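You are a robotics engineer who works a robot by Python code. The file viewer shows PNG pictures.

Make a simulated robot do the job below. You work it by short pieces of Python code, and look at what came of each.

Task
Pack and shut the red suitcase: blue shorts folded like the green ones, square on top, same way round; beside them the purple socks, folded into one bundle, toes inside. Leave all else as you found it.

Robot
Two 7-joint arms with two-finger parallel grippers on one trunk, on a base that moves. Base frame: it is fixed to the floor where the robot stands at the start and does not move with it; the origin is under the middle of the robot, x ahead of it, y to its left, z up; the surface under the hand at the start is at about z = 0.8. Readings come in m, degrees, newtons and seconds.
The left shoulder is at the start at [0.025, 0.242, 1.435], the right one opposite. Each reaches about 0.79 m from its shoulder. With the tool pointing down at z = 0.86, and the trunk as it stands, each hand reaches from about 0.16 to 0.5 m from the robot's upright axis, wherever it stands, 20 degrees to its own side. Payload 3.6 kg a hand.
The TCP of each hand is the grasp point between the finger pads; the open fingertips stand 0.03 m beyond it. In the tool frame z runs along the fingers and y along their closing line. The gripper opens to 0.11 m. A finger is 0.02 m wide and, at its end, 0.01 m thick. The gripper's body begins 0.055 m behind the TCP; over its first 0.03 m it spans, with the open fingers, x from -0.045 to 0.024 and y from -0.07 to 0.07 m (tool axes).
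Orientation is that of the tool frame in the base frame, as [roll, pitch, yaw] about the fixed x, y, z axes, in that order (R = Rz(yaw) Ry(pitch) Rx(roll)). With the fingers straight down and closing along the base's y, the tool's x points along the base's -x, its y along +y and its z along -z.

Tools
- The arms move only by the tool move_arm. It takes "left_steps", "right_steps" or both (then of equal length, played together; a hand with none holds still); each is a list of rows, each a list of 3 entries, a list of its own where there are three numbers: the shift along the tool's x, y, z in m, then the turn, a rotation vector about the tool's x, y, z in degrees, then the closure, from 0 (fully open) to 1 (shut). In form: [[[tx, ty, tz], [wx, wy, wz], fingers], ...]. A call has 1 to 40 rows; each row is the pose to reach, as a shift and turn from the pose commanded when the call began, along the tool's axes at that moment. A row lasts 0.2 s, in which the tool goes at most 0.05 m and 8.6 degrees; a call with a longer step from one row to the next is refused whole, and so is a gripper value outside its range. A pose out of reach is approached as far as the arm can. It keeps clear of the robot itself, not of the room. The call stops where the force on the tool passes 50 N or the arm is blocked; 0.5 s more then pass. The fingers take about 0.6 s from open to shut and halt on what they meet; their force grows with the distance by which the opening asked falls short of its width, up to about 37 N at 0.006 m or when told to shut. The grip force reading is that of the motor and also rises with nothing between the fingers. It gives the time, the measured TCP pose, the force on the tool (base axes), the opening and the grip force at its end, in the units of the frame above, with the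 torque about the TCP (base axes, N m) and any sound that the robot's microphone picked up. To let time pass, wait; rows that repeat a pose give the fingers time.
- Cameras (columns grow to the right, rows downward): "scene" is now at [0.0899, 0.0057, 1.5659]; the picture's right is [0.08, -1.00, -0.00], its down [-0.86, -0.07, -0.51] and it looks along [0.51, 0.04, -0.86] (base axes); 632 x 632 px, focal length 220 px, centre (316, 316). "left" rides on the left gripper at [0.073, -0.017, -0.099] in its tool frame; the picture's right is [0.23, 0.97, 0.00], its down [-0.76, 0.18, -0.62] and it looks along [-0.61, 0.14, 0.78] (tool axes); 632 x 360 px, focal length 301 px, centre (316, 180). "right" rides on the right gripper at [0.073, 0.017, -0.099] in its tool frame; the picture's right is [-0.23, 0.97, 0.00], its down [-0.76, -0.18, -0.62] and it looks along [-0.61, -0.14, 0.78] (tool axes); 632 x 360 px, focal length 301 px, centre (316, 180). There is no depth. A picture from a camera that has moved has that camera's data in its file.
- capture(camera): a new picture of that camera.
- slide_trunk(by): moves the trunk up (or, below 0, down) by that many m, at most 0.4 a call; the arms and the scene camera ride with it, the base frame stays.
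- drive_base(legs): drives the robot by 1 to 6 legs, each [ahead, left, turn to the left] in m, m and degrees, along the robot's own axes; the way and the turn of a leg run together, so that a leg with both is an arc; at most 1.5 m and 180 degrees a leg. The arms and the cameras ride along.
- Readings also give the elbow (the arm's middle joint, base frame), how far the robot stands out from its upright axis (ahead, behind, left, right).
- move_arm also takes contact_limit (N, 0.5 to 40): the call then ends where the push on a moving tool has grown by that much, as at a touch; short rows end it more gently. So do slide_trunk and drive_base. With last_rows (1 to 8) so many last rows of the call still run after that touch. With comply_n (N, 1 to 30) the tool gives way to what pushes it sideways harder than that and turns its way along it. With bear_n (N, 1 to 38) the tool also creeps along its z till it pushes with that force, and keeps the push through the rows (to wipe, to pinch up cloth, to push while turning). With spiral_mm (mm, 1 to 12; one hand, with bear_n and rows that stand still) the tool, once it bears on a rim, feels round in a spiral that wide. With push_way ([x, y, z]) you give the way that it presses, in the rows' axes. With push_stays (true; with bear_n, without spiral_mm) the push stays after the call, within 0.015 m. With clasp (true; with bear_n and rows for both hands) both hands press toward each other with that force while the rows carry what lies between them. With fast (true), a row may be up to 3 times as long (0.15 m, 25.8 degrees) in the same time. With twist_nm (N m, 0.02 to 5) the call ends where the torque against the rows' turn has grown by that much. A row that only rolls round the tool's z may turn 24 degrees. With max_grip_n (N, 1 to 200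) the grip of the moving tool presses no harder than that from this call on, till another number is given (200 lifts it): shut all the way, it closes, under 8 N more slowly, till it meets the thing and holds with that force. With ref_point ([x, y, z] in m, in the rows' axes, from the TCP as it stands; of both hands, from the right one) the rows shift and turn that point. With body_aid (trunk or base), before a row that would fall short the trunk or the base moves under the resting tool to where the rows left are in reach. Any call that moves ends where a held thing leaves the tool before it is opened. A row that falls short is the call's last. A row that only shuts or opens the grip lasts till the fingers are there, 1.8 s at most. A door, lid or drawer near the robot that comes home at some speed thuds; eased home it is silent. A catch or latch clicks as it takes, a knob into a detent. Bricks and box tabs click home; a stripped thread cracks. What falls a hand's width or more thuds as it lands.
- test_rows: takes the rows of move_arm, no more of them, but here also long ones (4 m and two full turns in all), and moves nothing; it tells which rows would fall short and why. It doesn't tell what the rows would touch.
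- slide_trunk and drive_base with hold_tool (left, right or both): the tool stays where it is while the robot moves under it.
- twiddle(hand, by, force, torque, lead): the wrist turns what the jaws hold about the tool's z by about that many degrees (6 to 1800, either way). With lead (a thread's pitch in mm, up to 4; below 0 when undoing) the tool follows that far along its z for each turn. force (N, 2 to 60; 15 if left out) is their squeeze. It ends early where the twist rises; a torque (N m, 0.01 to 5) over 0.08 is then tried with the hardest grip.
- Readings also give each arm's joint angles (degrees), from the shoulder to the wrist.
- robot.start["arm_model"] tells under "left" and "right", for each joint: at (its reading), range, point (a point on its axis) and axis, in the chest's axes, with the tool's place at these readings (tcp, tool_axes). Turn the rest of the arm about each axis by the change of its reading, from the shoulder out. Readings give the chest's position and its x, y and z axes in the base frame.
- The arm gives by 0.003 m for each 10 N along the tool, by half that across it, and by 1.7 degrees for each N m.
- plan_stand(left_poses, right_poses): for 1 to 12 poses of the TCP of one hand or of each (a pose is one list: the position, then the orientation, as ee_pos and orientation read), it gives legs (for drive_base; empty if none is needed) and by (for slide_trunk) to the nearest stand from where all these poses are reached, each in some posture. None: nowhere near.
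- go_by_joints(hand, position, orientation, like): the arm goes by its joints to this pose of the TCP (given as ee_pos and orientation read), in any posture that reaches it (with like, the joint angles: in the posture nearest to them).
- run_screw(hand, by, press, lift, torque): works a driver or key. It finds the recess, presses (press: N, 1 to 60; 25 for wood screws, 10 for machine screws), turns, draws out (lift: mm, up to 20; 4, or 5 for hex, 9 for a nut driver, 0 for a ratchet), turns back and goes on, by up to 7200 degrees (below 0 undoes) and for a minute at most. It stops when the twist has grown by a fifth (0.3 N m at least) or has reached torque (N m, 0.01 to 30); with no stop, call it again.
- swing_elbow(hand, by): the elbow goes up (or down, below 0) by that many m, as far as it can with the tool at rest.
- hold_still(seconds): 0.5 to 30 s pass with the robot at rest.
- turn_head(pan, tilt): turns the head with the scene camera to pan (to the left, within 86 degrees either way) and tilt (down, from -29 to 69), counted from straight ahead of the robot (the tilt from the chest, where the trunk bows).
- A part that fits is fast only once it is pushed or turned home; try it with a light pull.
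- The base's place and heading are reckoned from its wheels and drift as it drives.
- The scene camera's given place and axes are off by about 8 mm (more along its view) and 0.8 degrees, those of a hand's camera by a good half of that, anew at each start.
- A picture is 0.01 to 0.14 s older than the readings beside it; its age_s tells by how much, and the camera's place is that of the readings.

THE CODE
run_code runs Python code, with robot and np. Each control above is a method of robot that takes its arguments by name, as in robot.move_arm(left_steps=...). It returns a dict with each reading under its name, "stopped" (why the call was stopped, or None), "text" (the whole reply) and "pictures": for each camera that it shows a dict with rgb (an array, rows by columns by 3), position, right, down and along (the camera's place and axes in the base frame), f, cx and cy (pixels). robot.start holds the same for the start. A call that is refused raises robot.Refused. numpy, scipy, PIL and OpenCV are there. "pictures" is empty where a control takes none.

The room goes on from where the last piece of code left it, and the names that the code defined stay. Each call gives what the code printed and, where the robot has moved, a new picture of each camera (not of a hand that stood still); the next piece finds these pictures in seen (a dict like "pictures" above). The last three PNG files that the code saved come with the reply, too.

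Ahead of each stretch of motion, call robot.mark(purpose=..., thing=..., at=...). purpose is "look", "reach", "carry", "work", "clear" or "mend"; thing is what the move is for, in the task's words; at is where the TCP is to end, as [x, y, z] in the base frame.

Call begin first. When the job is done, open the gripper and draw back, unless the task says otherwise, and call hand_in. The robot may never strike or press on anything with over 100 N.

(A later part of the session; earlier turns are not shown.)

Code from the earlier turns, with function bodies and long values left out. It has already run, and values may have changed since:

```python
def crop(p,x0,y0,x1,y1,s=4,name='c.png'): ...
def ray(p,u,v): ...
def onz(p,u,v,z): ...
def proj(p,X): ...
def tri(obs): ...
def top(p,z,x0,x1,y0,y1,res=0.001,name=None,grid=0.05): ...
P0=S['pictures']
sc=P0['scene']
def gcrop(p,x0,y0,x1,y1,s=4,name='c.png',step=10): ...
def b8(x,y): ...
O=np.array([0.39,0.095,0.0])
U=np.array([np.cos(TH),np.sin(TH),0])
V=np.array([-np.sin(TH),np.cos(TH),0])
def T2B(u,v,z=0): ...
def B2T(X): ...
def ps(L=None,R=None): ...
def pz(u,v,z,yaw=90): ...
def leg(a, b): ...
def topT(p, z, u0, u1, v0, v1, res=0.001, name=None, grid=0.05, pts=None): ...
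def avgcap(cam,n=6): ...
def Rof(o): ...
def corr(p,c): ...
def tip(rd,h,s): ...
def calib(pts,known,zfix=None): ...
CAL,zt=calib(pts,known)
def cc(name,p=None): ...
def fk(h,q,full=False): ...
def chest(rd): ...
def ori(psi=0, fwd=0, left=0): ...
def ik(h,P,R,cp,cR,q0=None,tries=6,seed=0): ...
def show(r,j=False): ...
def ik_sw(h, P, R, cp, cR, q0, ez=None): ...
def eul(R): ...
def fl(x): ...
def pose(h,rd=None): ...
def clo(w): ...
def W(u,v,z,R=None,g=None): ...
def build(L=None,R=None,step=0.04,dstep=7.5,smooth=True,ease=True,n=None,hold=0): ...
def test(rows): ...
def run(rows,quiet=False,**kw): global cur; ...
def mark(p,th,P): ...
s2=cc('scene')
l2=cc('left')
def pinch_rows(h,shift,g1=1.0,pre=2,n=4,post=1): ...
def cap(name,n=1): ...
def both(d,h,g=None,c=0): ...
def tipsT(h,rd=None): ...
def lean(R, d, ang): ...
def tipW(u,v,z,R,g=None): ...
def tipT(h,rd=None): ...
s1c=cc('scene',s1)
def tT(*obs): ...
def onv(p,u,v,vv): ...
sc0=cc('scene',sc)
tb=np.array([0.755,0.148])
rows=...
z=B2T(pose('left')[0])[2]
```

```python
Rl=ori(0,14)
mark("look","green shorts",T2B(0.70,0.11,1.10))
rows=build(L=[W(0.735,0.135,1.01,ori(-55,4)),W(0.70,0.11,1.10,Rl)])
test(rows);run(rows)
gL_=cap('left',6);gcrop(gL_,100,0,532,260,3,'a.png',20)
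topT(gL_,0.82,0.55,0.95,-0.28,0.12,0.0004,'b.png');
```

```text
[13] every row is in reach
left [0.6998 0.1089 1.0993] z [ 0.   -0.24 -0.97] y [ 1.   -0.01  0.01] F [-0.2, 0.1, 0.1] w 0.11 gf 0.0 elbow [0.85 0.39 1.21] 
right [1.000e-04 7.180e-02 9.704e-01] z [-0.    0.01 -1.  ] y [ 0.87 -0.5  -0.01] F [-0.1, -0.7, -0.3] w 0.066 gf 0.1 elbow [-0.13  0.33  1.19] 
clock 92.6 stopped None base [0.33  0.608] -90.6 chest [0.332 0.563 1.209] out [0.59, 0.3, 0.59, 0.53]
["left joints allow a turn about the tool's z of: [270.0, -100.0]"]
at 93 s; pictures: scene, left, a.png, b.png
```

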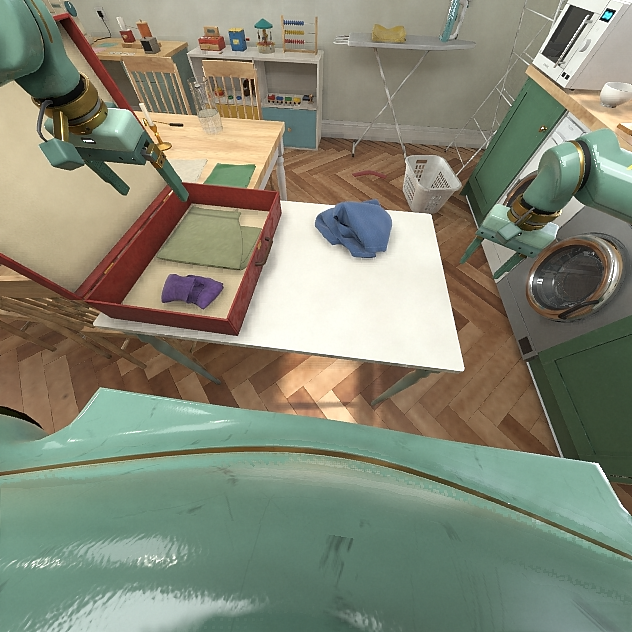

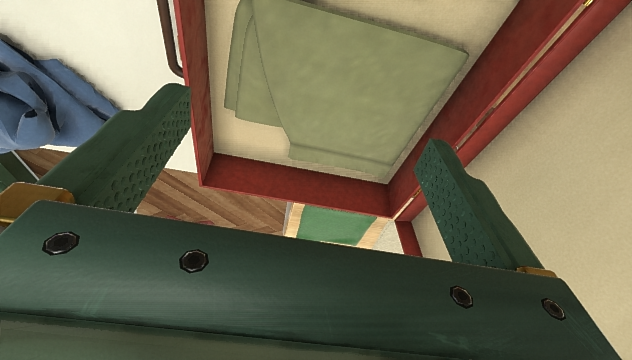

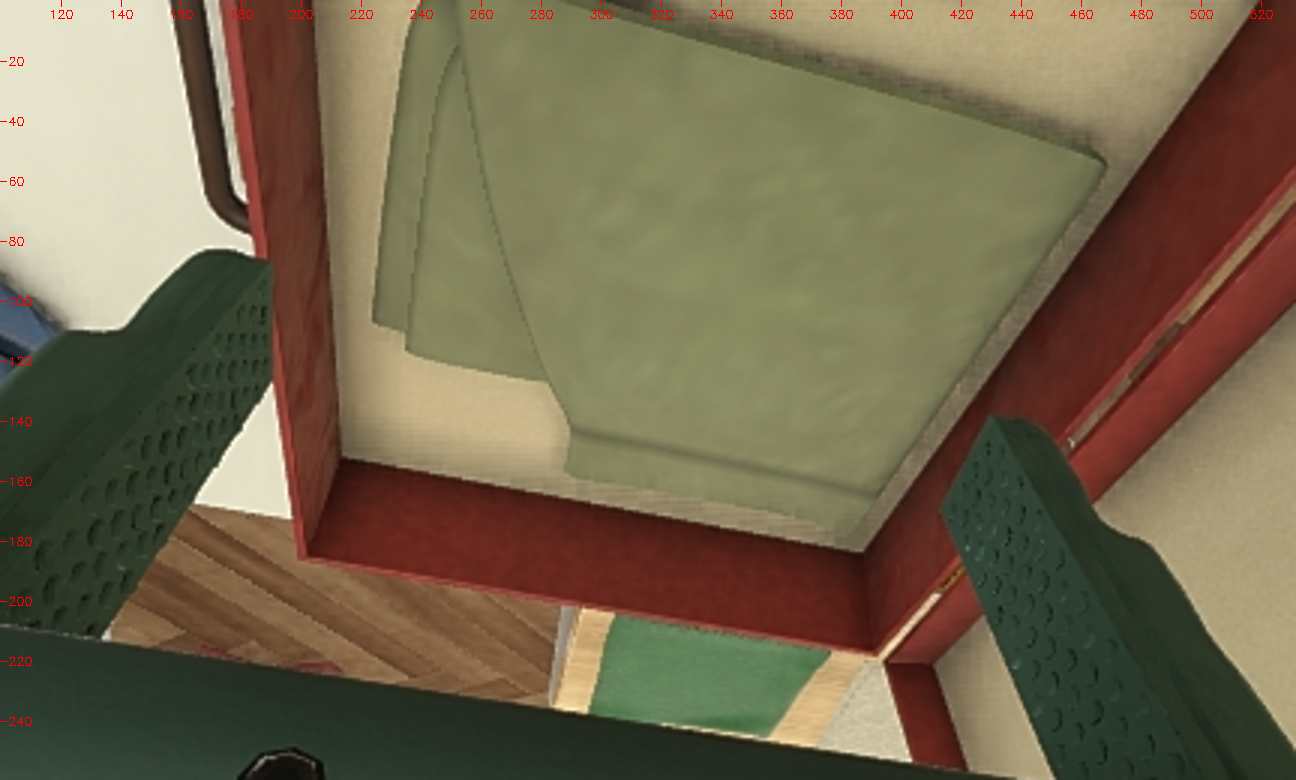

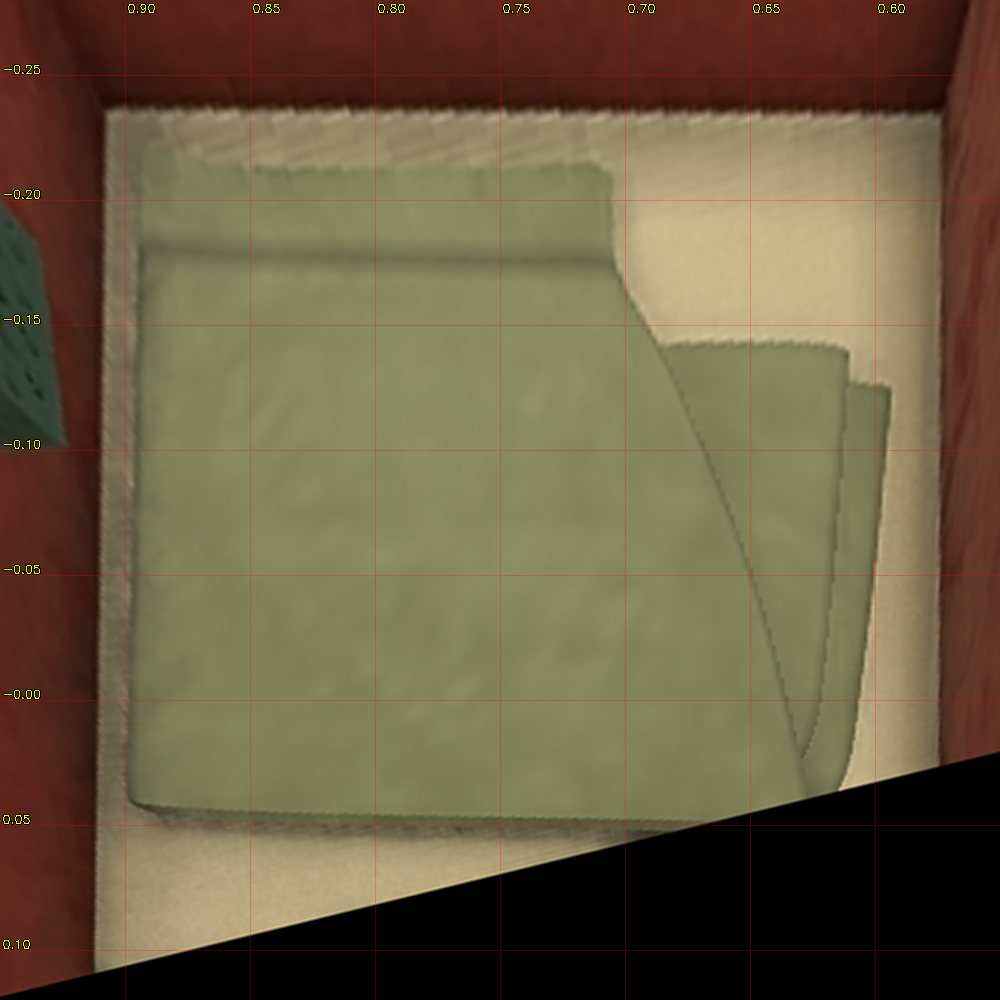

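```python
s=cap('scene',10)
def enh(p,g=2.0,lo=(30,45,70)):
    q=dict(p);q['rgb']=np.clip((p['rgb'].astype(float)-lo)*g,0,255).astype(np.uint8);return q
gcrop(enh(s),305,190,405,270,12,'a.png',10)
gcrop(enh(gL_,2.2,(15,20,30)),0,20,140,170,7,'b.png',10)
gcrop(enh(P0['right'],2.2,(25,35,50)),325,10,540,235,5,'c.png',10)
```

```text
at 93 s; pictures: a.png, b.png, c.png
```

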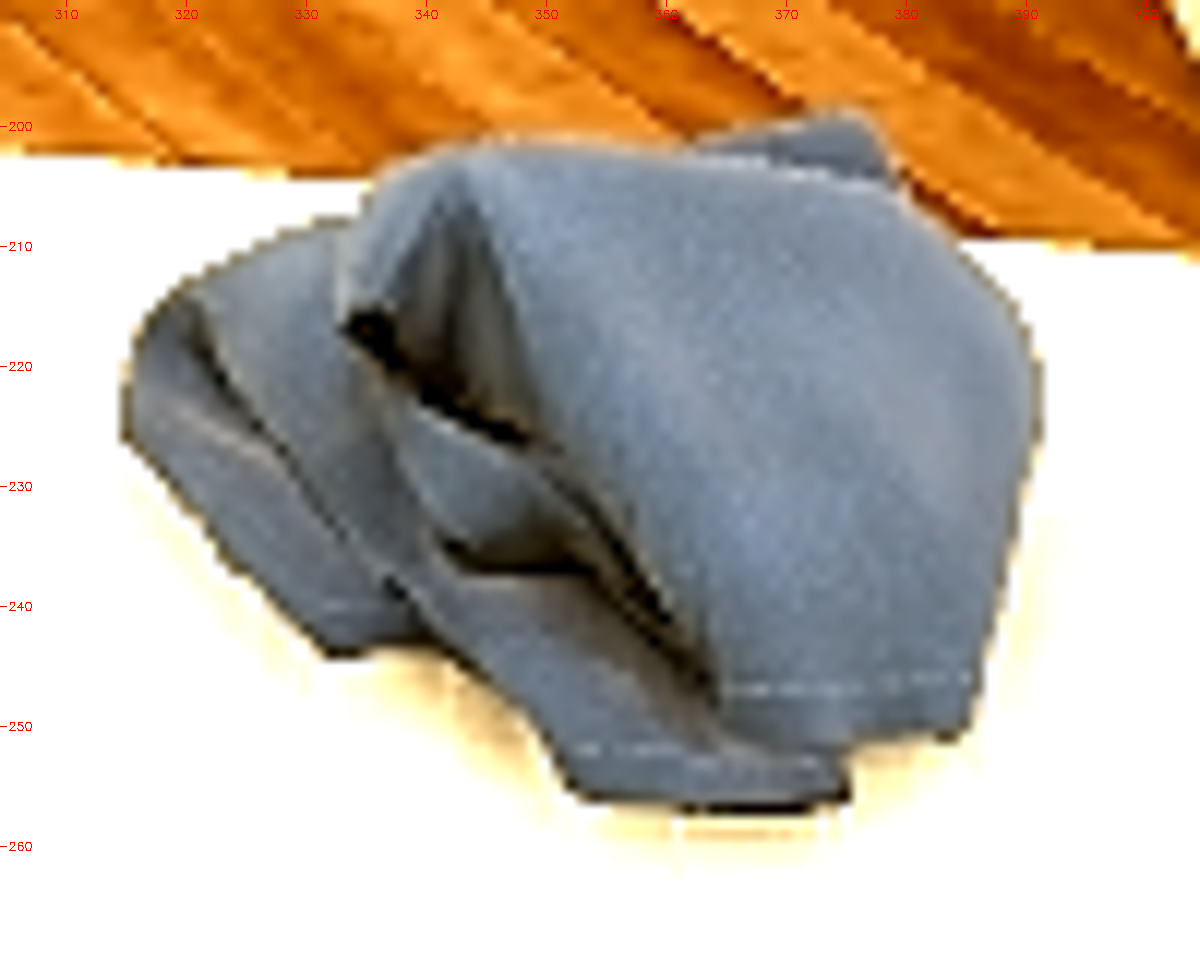

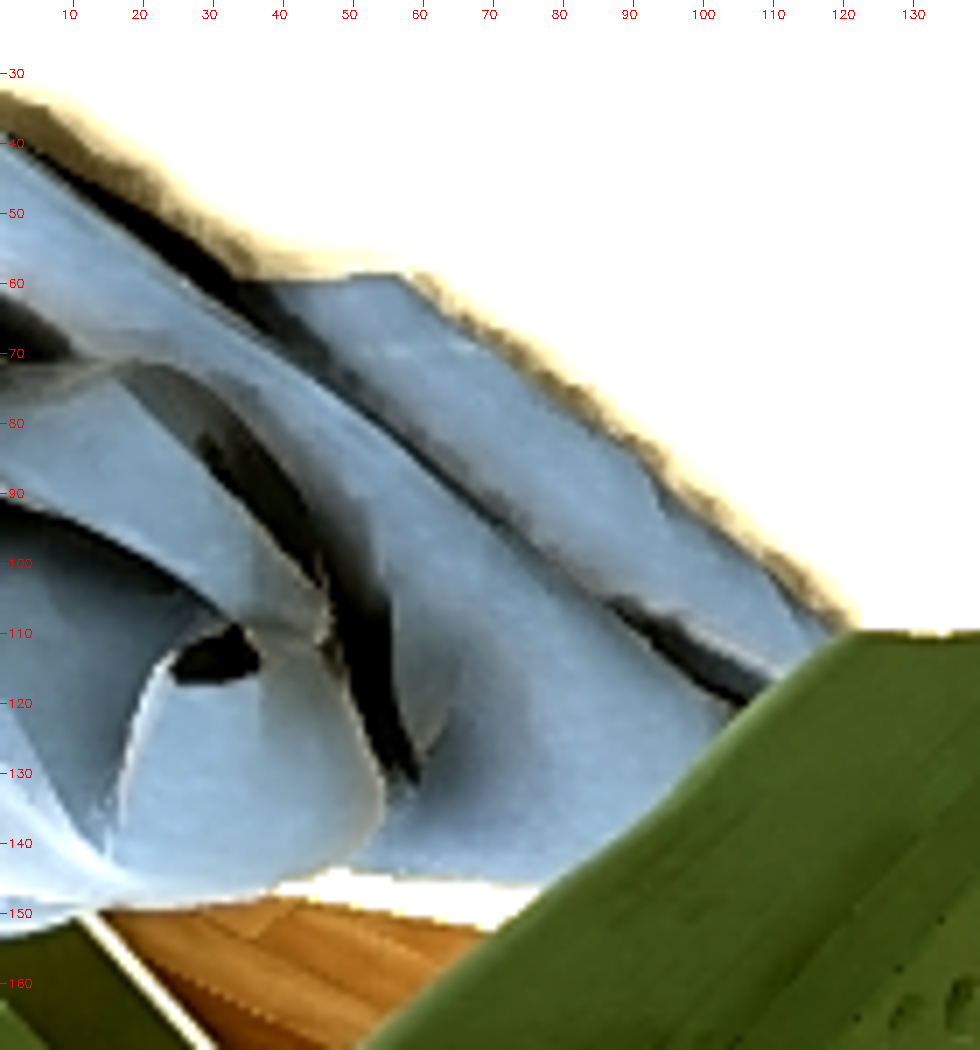

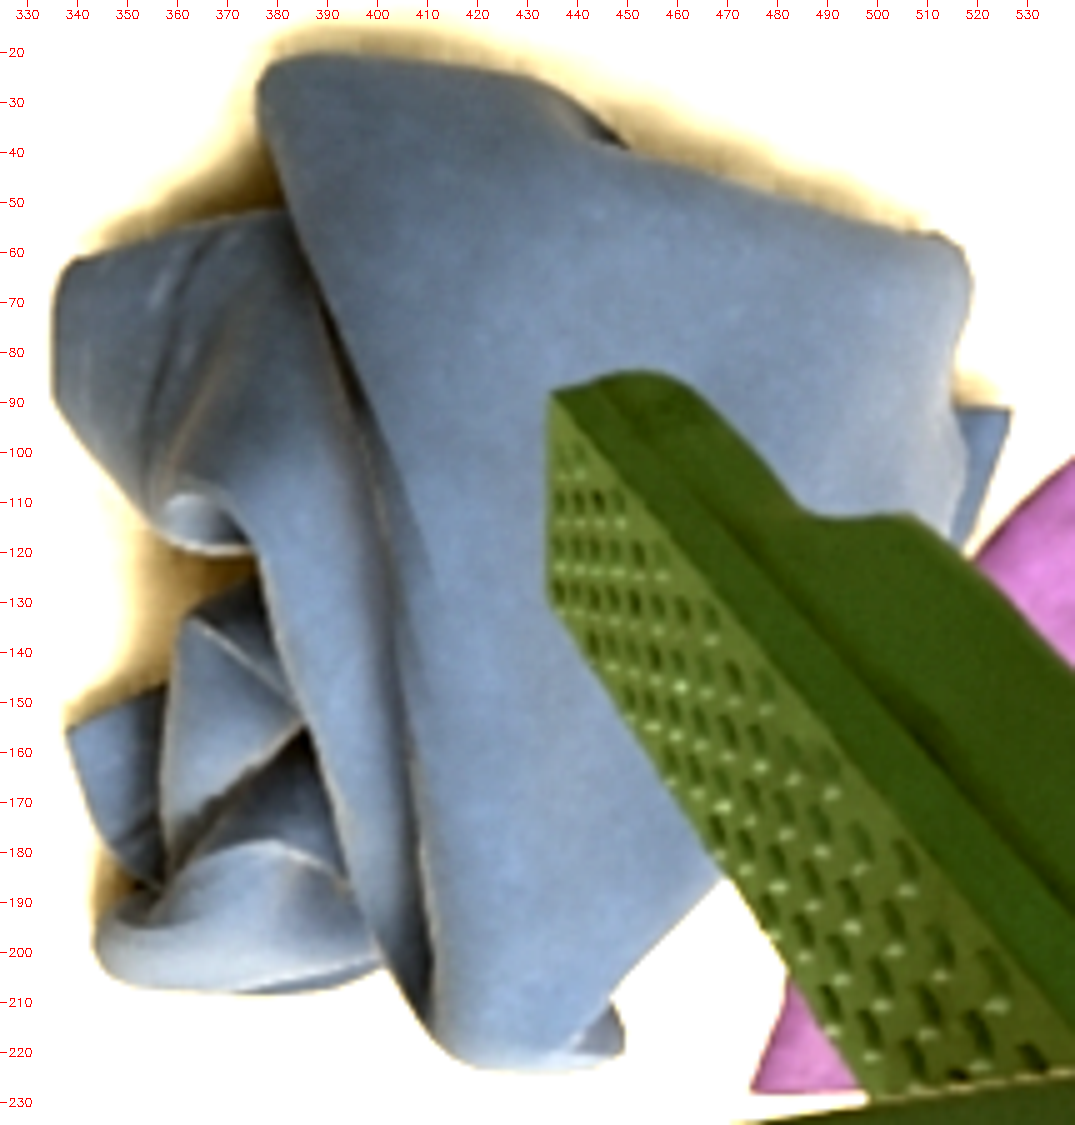

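```python
mark("reach","blue shorts",T2B(0.46,0.0,1.0))
rows=build(L=[W(0.58,0.05,1.04,ori(-25,20)),W(0.48,-0.02,1.0,ori(-55,25))],R=[W(0.03,0.04,0.985,ori(-25,10)),W(0.06,0.0,1.0,ori(-15,25),0.0)])
test(rows);run(rows)
cur=robot.slide_trunk(by=-0.11,hold_tool='both');show(cur,True);print(cur['chest axes'],cur['trunk travel left (down, up)'])
s=cap('scene');topT(s,0.80,-0.1,0.9,-0.4,0.65,0.001,'a.png');
```

```text
[9, 9] every row is in reach
left [ 0.4792 -0.0202  1.001 ] z [-0.   -0.42 -0.91] y [ 0.58 -0.74  0.34] F [0.0, 0.1, 0.2] w 0.11 gf 0.0 elbow [0.69 0.26 1.14] 
right [ 5.9800e-02 -6.0000e-04  1.0011e+00] z [ 0.   -0.43 -0.91] y [ 0.96 -0.24  0.11] F [-0.2, -0.2, -0.1] w 0.11 gf 0.1 elbow [-0.12  0.31  1.18] 
clock 95.0 stopped None base [0.33  0.608] -90.6 chest [0.332 0.563 1.209] out [0.7, 0.3, 0.44, 0.51]
["left joints allow a turn about the tool's z of: [200.0, -140.0]", "right joints allow a turn about the tool's z of: [330.0, -30.0]"]
left [ 0.4793 -0.0202  1.0013] z [-0.   -0.42 -0.91] y [ 0.58 -0.74  0.34] F [0.2, -0.1, 0.0] w 0.11 gf 0.1 elbow [0.71 0.22 1.09] [101.0, 31.2, -72.2, 92.2, 104.5, -114.4, 40.6]
right [ 5.9800e-02 -4.0000e-04  1.0012e+00] z [ 0.   -0.43 -0.91] y [ 0.96 -0.24  0.11] F [-0.2, -0.4, -0.2] w 0.11 gf 0.0 elbow [-0.13  0.29  1.12] [107.7, 50.0, -81.6, 98.7, -135.7, 101.3, -148.2]
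clock 97.3 stopped None base [0.33  0.608] -90.6 chest [0.332 0.524 1.101] out [0.69, 0.3, 0.45, 0.53]
[[-0.3508, -0.9063, -0.2357], [0.9326, -0.3609, 0.0], [-0.0851, -0.2198, 0.9718]] [-0.213, 0.55]
at 97 s; pictures: scene, right, left, a.png
```

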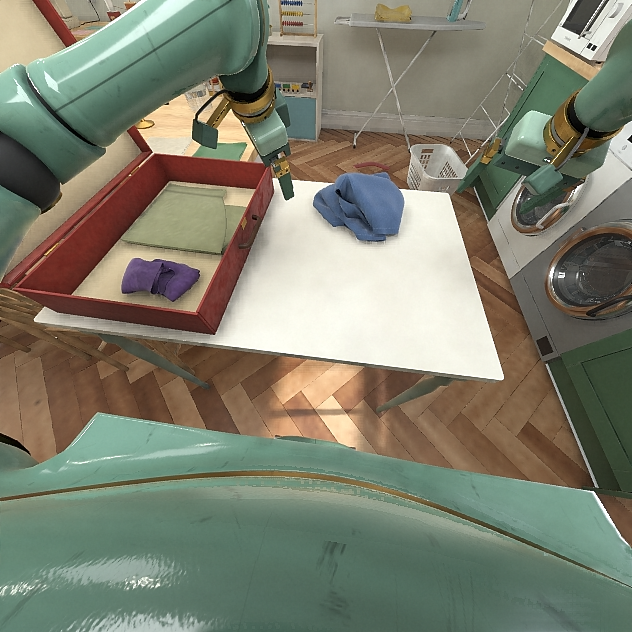

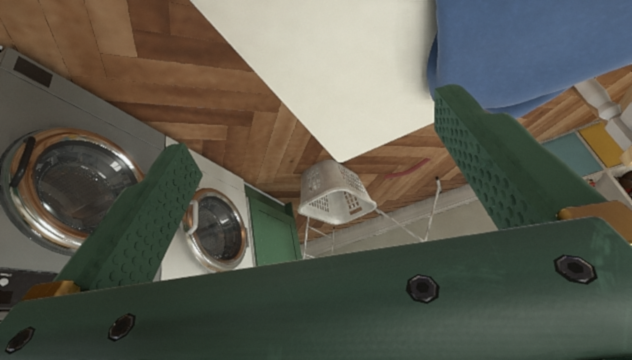

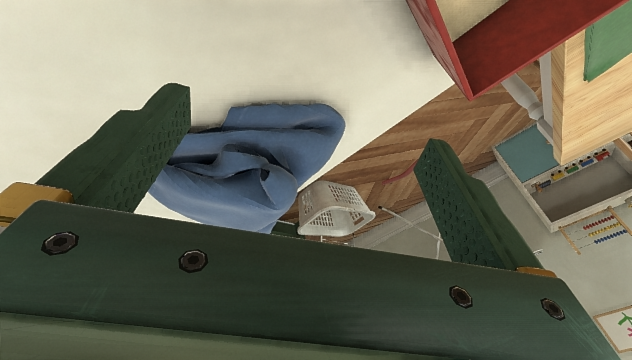

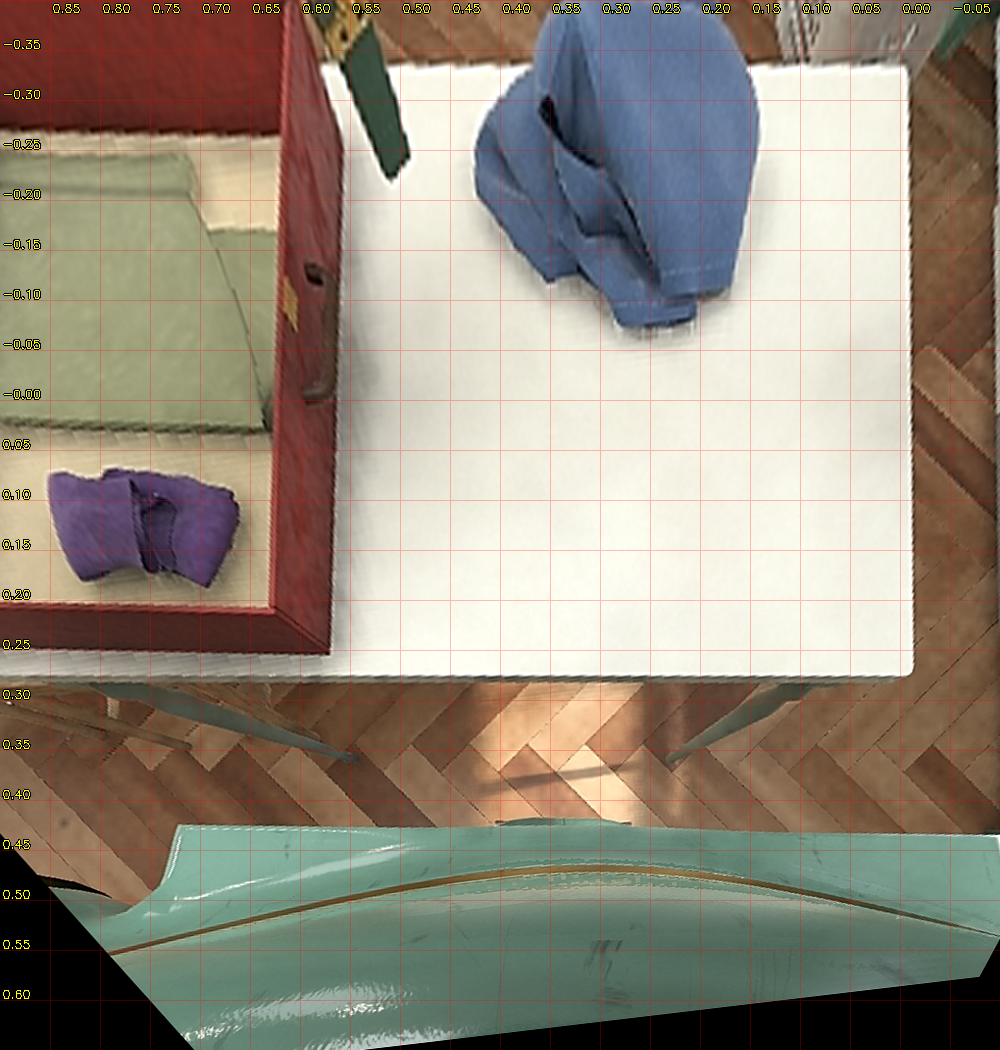

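```python
mark("reach","blue shorts",T2B(0.45,-0.13,1.0))
cur=robot.drive_base(legs=[[0.11,-0.03,0]]);show(cur,True)
s=cap('scene',4);topT(s,0.80,-0.1,0.9,-0.4,0.5,0.001,'a.png')
gcrop(enh(cap('left',3),2.0,(15,20,30)),120,0,420,260,4,'b.png',20)
```

```text
left [ 0.4454 -0.1306  1.0006] z [-0.   -0.42 -0.91] y [ 0.58 -0.74  0.34] F [-0.3, 0.1, -0.2] w 0.11 gf 0.2 elbow [0.67 0.11 1.09] [100.9, 31.1, -72.2, 92.2, 104.4, -114.4, 40.5]
right [ 0.0262 -0.1094  1.0008] z [-0.   -0.43 -0.91] y [ 0.96 -0.24  0.11] F [-0.3, -0.5, 0.2] w 0.11 gf 0.2 elbow [-0.17  0.18  1.12] [107.6, 50.0, -81.6, 98.7, -135.7, 101.3, -148.2]
clock 99.9 stopped None base [0.3   0.502] -90.8 chest [0.3   0.415 1.101] out [0.69, 0.32, 0.45, 0.53]
at 100 s; pictures: scene, right, left, a.png, b.png
```

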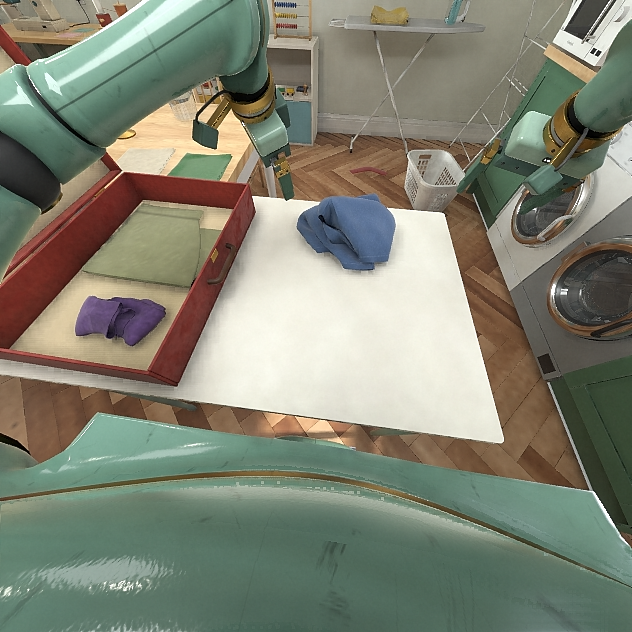

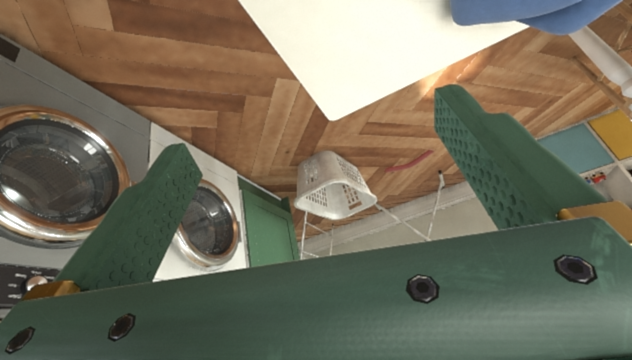

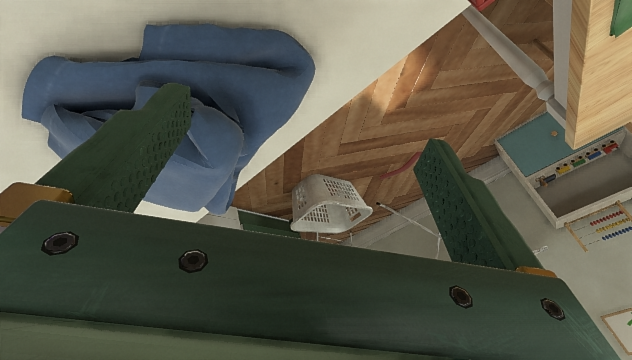

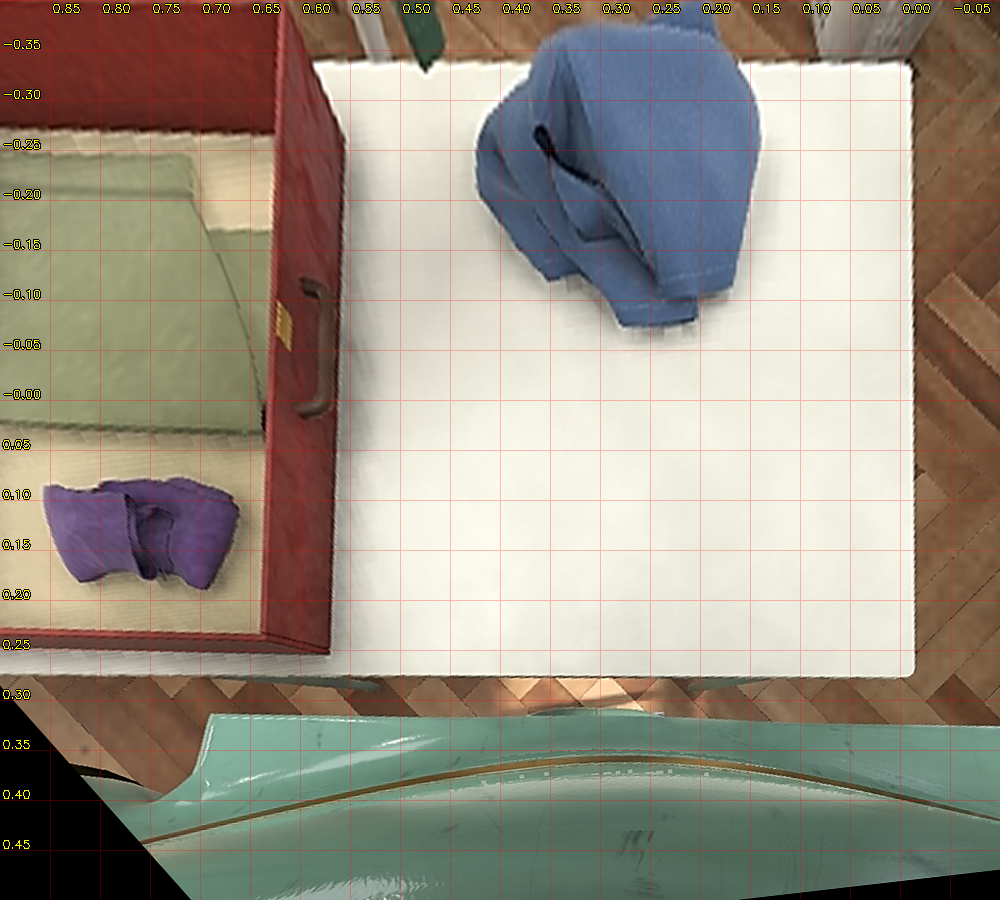

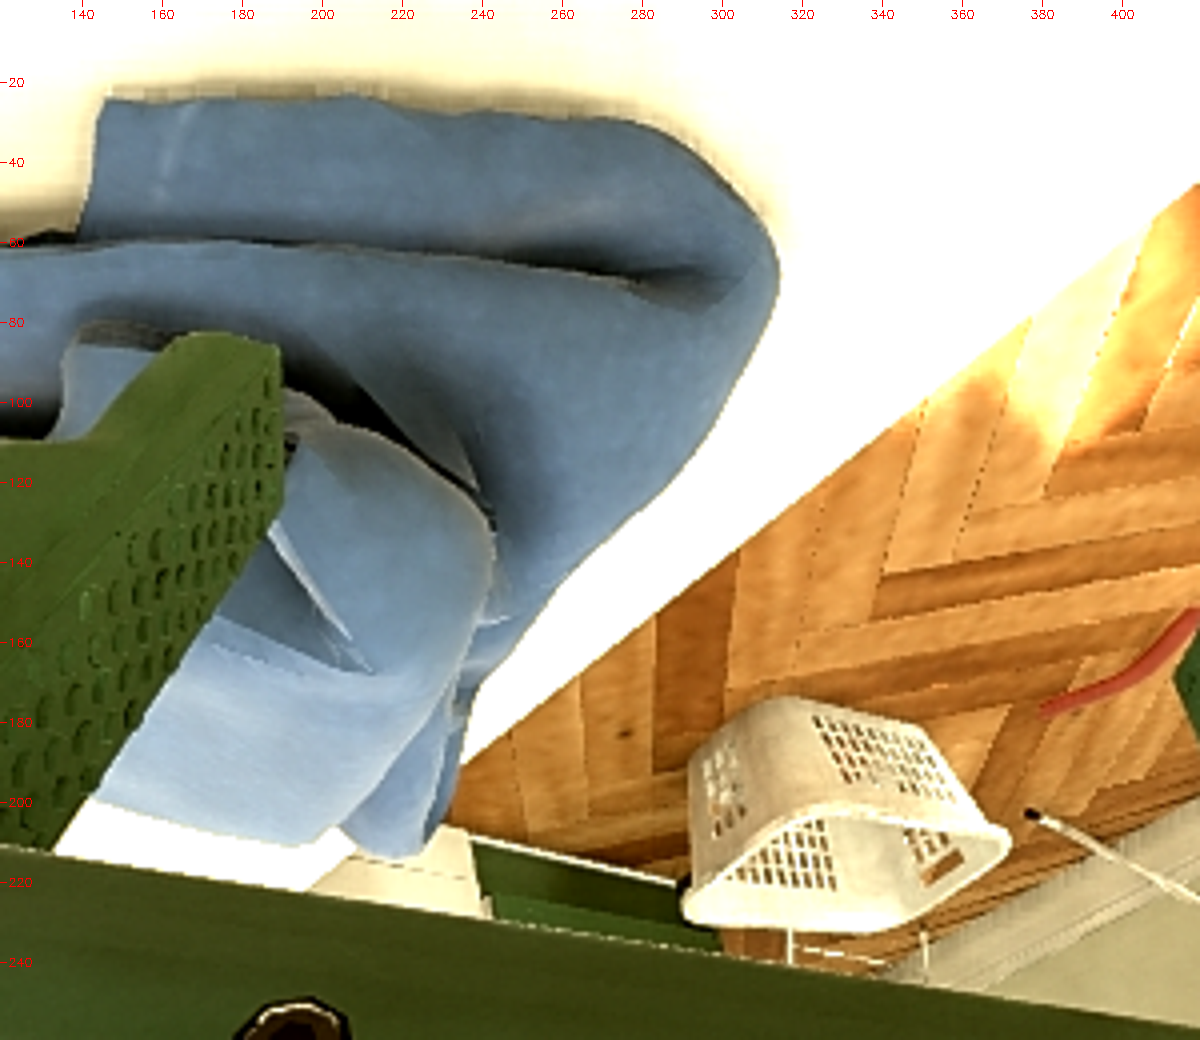

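```python
R0c=corr(P0['right'],CAL['right'])
A=np.array([B2T(onz(sc0,230,322,0.802))[:2],B2T(onz(sc0,382.5,391.7,0.802))[:2],B2T(onz(sc0,433,222.5,0.802))[:2]]);print(A)
s3=cap('scene',8);l3=cap('left',3);r3=cap('right',3)
print([B2T(onz(s3,u,v,0.802)).round(3) for u,v in((504,443),(444,212.5))],B2T(onz(r3,331,123,0.802)).round(3))
off=np.array([-0.010,0.279])-A[0];off2=np.array([-0.010,-0.334])-A[1];print(off,off2)
def shiftcam(p,du,dv): q=dict(p);q['position']=np.array(p['position'])+U*du+V*dv;return q
o_=(off+off2)/2
sc0s=shiftcam(sc0,*o_);R0s=shiftcam(R0c,*o_)
gcrop(enh(sc0s,2.2,(20,30,50)),330,270,400,345,14,'a.png',5)
gcrop(enh(s3,2.0,(20,30,50)),290,185,405,275,10,'b.png',5)
gcrop(enh(r3,2.0,(20,30,50)),440,0,632,60,6,'c.png',10)
```

```text
[[-0.01744328  0.2797032 ]
 [-0.01855884 -0.33774959]
 [ 0.94331073 -0.33537406]]
[array([-0.011,  0.276,  0.802]), array([-0.01 , -0.333,  0.802])] [-0.012 -0.336  0.802]
[ 0.00744328 -0.0007032 ] [0.00855884 0.00374959]
at 100 s; pictures: a.png, b.png, c.png
```

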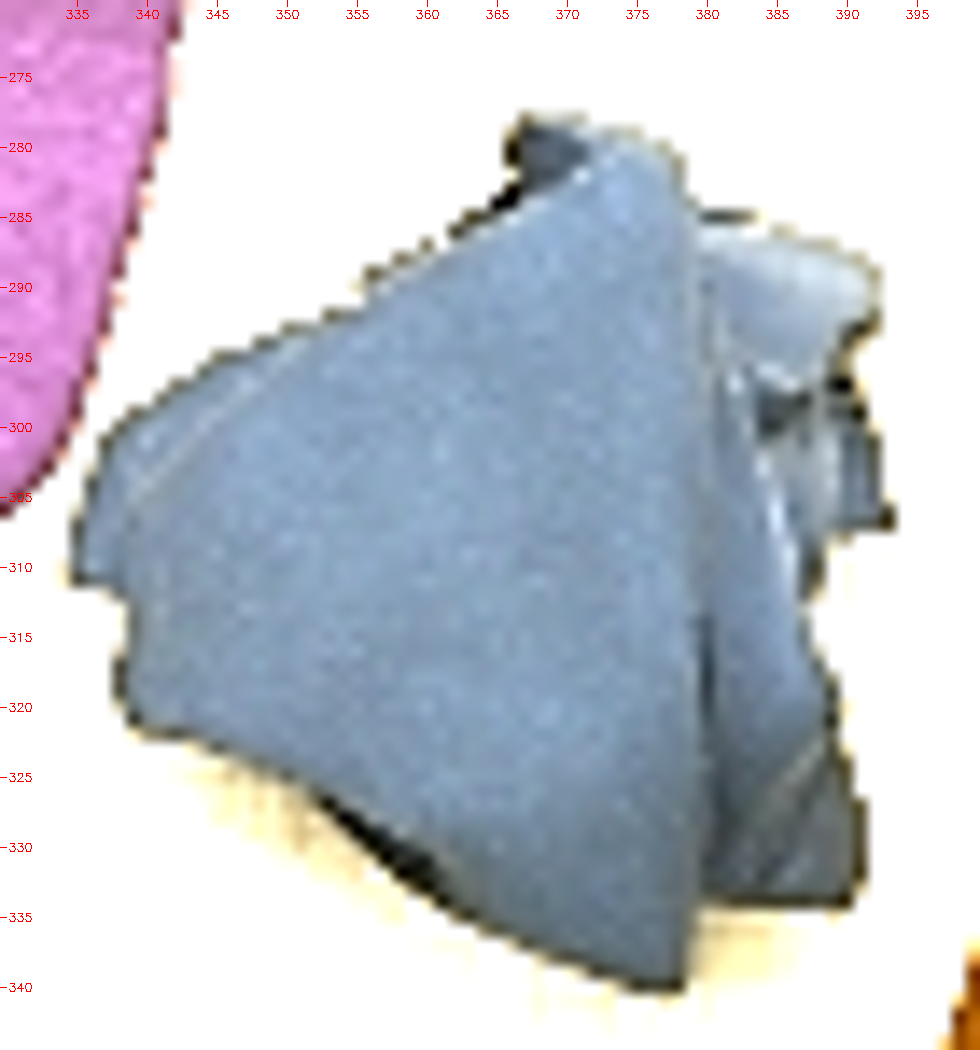

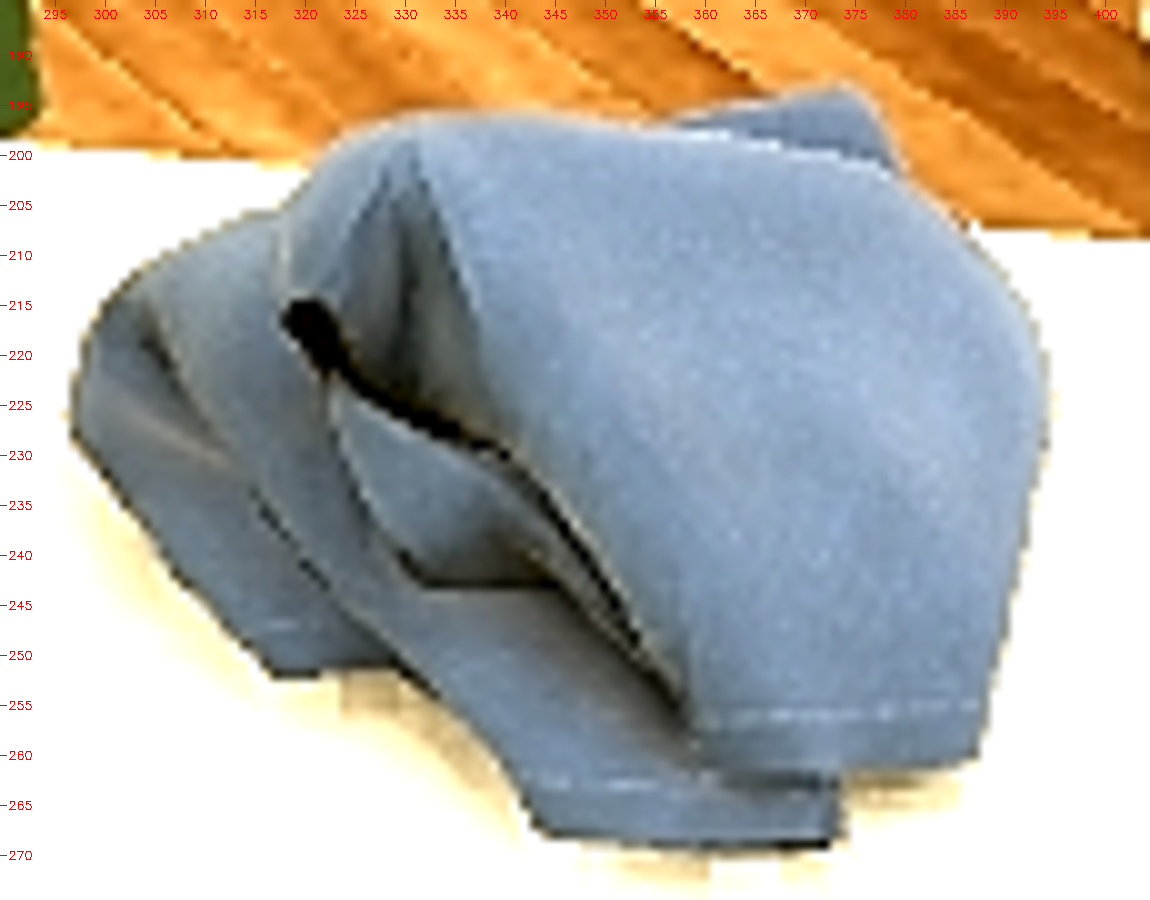

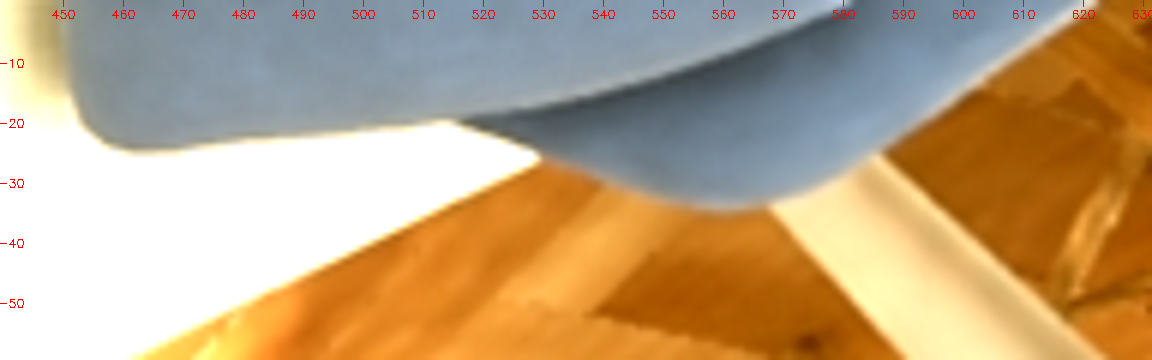

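```python
print('peak',tT((s3,373.5,193.5),(l3,222,213),(r3,563,34)))
X=T2B(*tT((s3,373.5,193.5),(l3,222,213),(r3,563,34))[0]);print(proj(R0s,X),proj(sc0s,X))
print('band corner a',tT((sc0s,390.5,334.3),(R0s,338,61)))
print('band corner b',tT((sc0s,391,328.5),(R0s,334.5,88)))
print('band loop',tT((sc0s,388,322),(R0s,355,112)))
print('low corner',tT((sc0s,393.3,307.3),(R0s,337,155.5)))
print('right tip',tT((sc0s,378,340),(R0s,377,24)))
print('far left fold',tT((sc0s,392,289),(R0s,344,200)))
print('top left',tT((sc0s,376,279.5),(R0s,418,222)))
print('hem top outer',tT((sc0s,338.5,321),(R0s,518,60),(s3,387.5,260.5)))
print('hem mid',tT((sc0s,334.3,311),(R0s,527.5,91),(s3,373.5,269)))
print('hem low',tT((l3,145,24),(s3,317,252.3)))
topT(enh(R0s,2.2,(25,35,50)),0.84,0.1,0.5,-0.38,-0.02,0.0004,'a.png',grid=0.05);
```

```text
peak (array([ 0.22 , -0.271,  0.877]), np.float64(1.9))
[369.59210006 105.03091253] [388.85914607 319.16884965]
band corner a (array([ 0.2  , -0.303,  0.814]), np.float64(1.0))
band corner b (array([ 0.238, -0.3  ,  0.794]), np.float64(0.0))
band loop (array([ 0.25 , -0.276,  0.822]), np.float64(4.2))
low corner (array([ 0.331, -0.281,  0.805]), np.float64(0.4))
right tip (array([ 0.158, -0.268,  0.812]), np.float64(1.6))
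far left fold (array([ 0.424, -0.252,  0.798]), np.float64(0.9))
top left (array([ 0.359, -0.175,  0.897]), np.float64(0.7))
hem top outer (array([ 0.171, -0.102,  0.814]), np.float64(1.3))
hem mid (array([ 0.205, -0.07 ,  0.813]), np.float64(1.7))
hem low (array([ 0.352, -0.108,  0.81 ]), np.float64(2.4))
at 100 s; pictures: a.png
```

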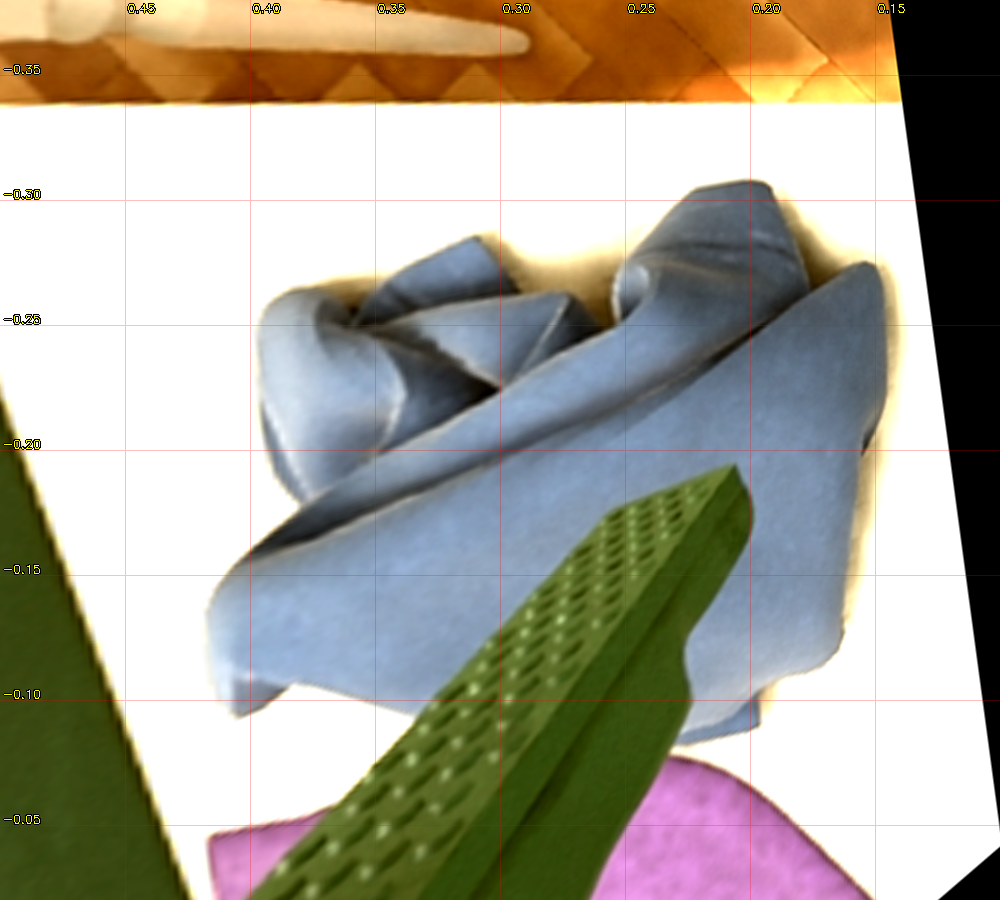

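```python
Rg=ori(-180,40)
mark("reach","blue shorts' waistband",T2B(0.225,-0.272,0.855))
rows=build(R=[W(0.12,-0.15,1.0,ori(-95,30)),W(0.225,-0.215,0.985,Rg,clo(0.08))],dstep=8.0)
test(rows)
if 'every row' in robot.test_rows(**rows)['text']:
    run(rows);r4=cap('right',4);gcrop(enh(r4,2.0,(20,30,50)),120,0,560,270,3,'a.png',20)
```

```text
[22] every row is in reach
left [ 0.4457 -0.1305  1.0001] z [-0.01 -0.42 -0.91] y [ 0.58 -0.74  0.34] F [-0.2, -0.2, -0.3] w 0.11 gf 0.1 elbow [0.67 0.11 1.09] 
right [ 0.2253 -0.2149  0.9844] z [-0.   -0.64 -0.77] y [-1.  0.  0.] F [0.0, -0.2, 0.2] w 0.0812 gf 0.1 elbow [0.   0.09 1.11] 
clock 104.6 stopped None base [0.3   0.502] -90.8 chest [0.3   0.415 1.102] out [0.74, 0.32, 0.45, 0.36]
["right joints allow a turn about the tool's z of: [140.0, -220.0]"]
at 105 s; pictures: scene, right, a.png
```

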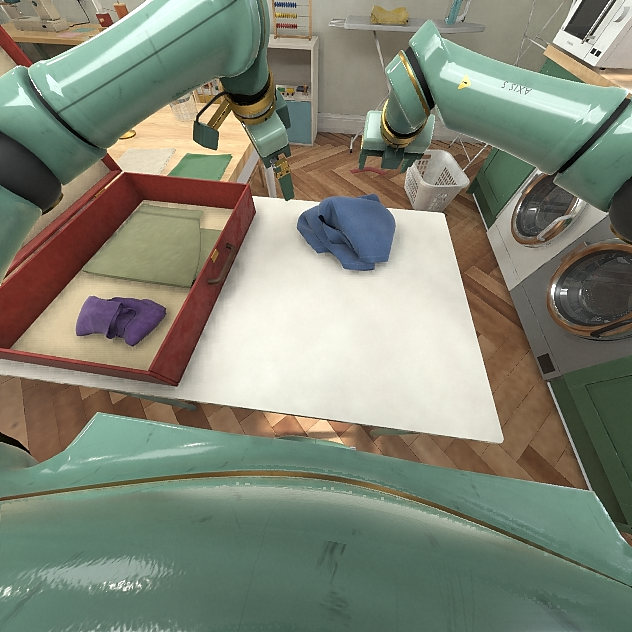

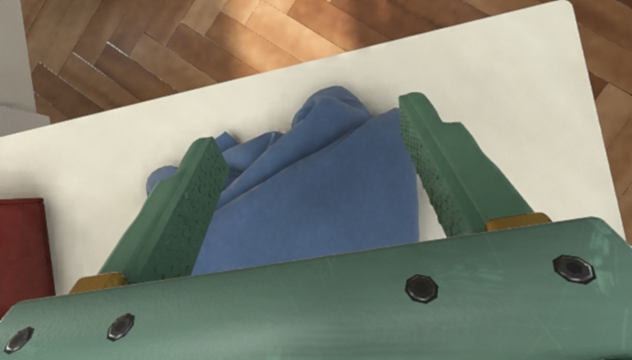

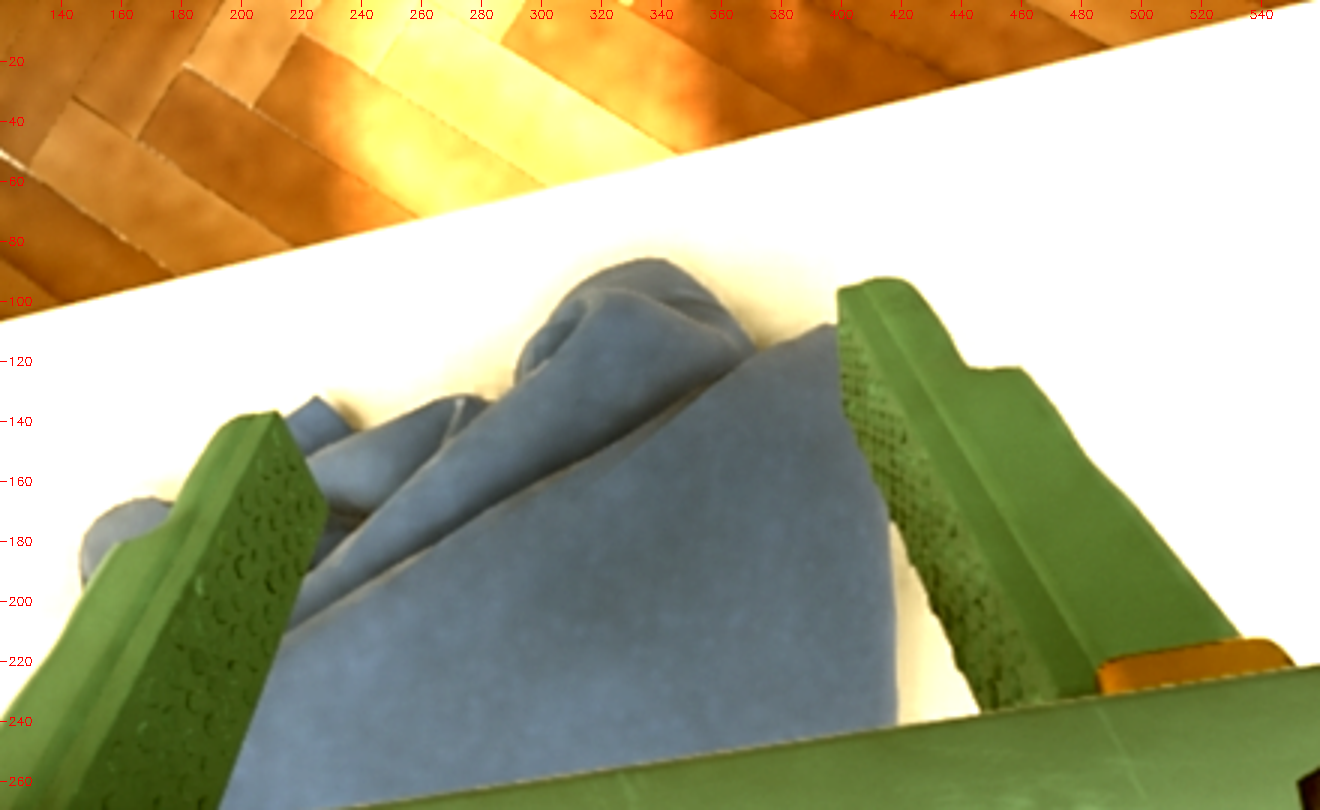

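```python
for ang in (28,32,36,40):
    Rg=ori(-184,ang)
    rows=build(R=[tipW(0.221,-0.282,0.895,Rg,clo(0.085)),tipW(0.221,-0.293,0.828,Rg,clo(0.085))],step=0.03)
    t=robot.test_rows(**rows)['text'];print(ang,t)
    if 'every row' in t: break
run(rows,contact_limit=None) if False else run(rows)
r4=cap('right',4);gcrop(enh(r4,2.0,(20,30,50)),120,0,560,270,3,'a.png',20)
```

```text
28 right hand would fall short: row 5, 6, 7 (row 5: the arm is stretched; short by 0.012 m and 0.0 degrees; the last pose is in reach with the trunk moved by -0.15 m; with body_aid the robot looks for a place from which the rows are in reach)
32 every row is in reach
left [ 0.4456 -0.1304  1.0004] z [-0.   -0.42 -0.91] y [ 0.58 -0.74  0.34] F [0.0, 0.1, -0.1] w 0.11 gf 0.1 elbow [0.67 0.11 1.09] 
right [ 0.2211 -0.277   0.8533] z [ 0.   -0.53 -0.85] y [-1.    0.05 -0.04] F [-0.3, -0.2, -0.2] w 0.0842 gf 0.0 elbow [0.14 0.1  1.05] 
clock 106.4 stopped None base [0.3   0.502] -90.8 chest [0.3   0.415 1.102] out [0.81, 0.32, 0.45, 0.3]
["right joints allow a turn about the tool's z of: [160.0, -180.0]"]
at 106 s; pictures: scene, right, a.png
```

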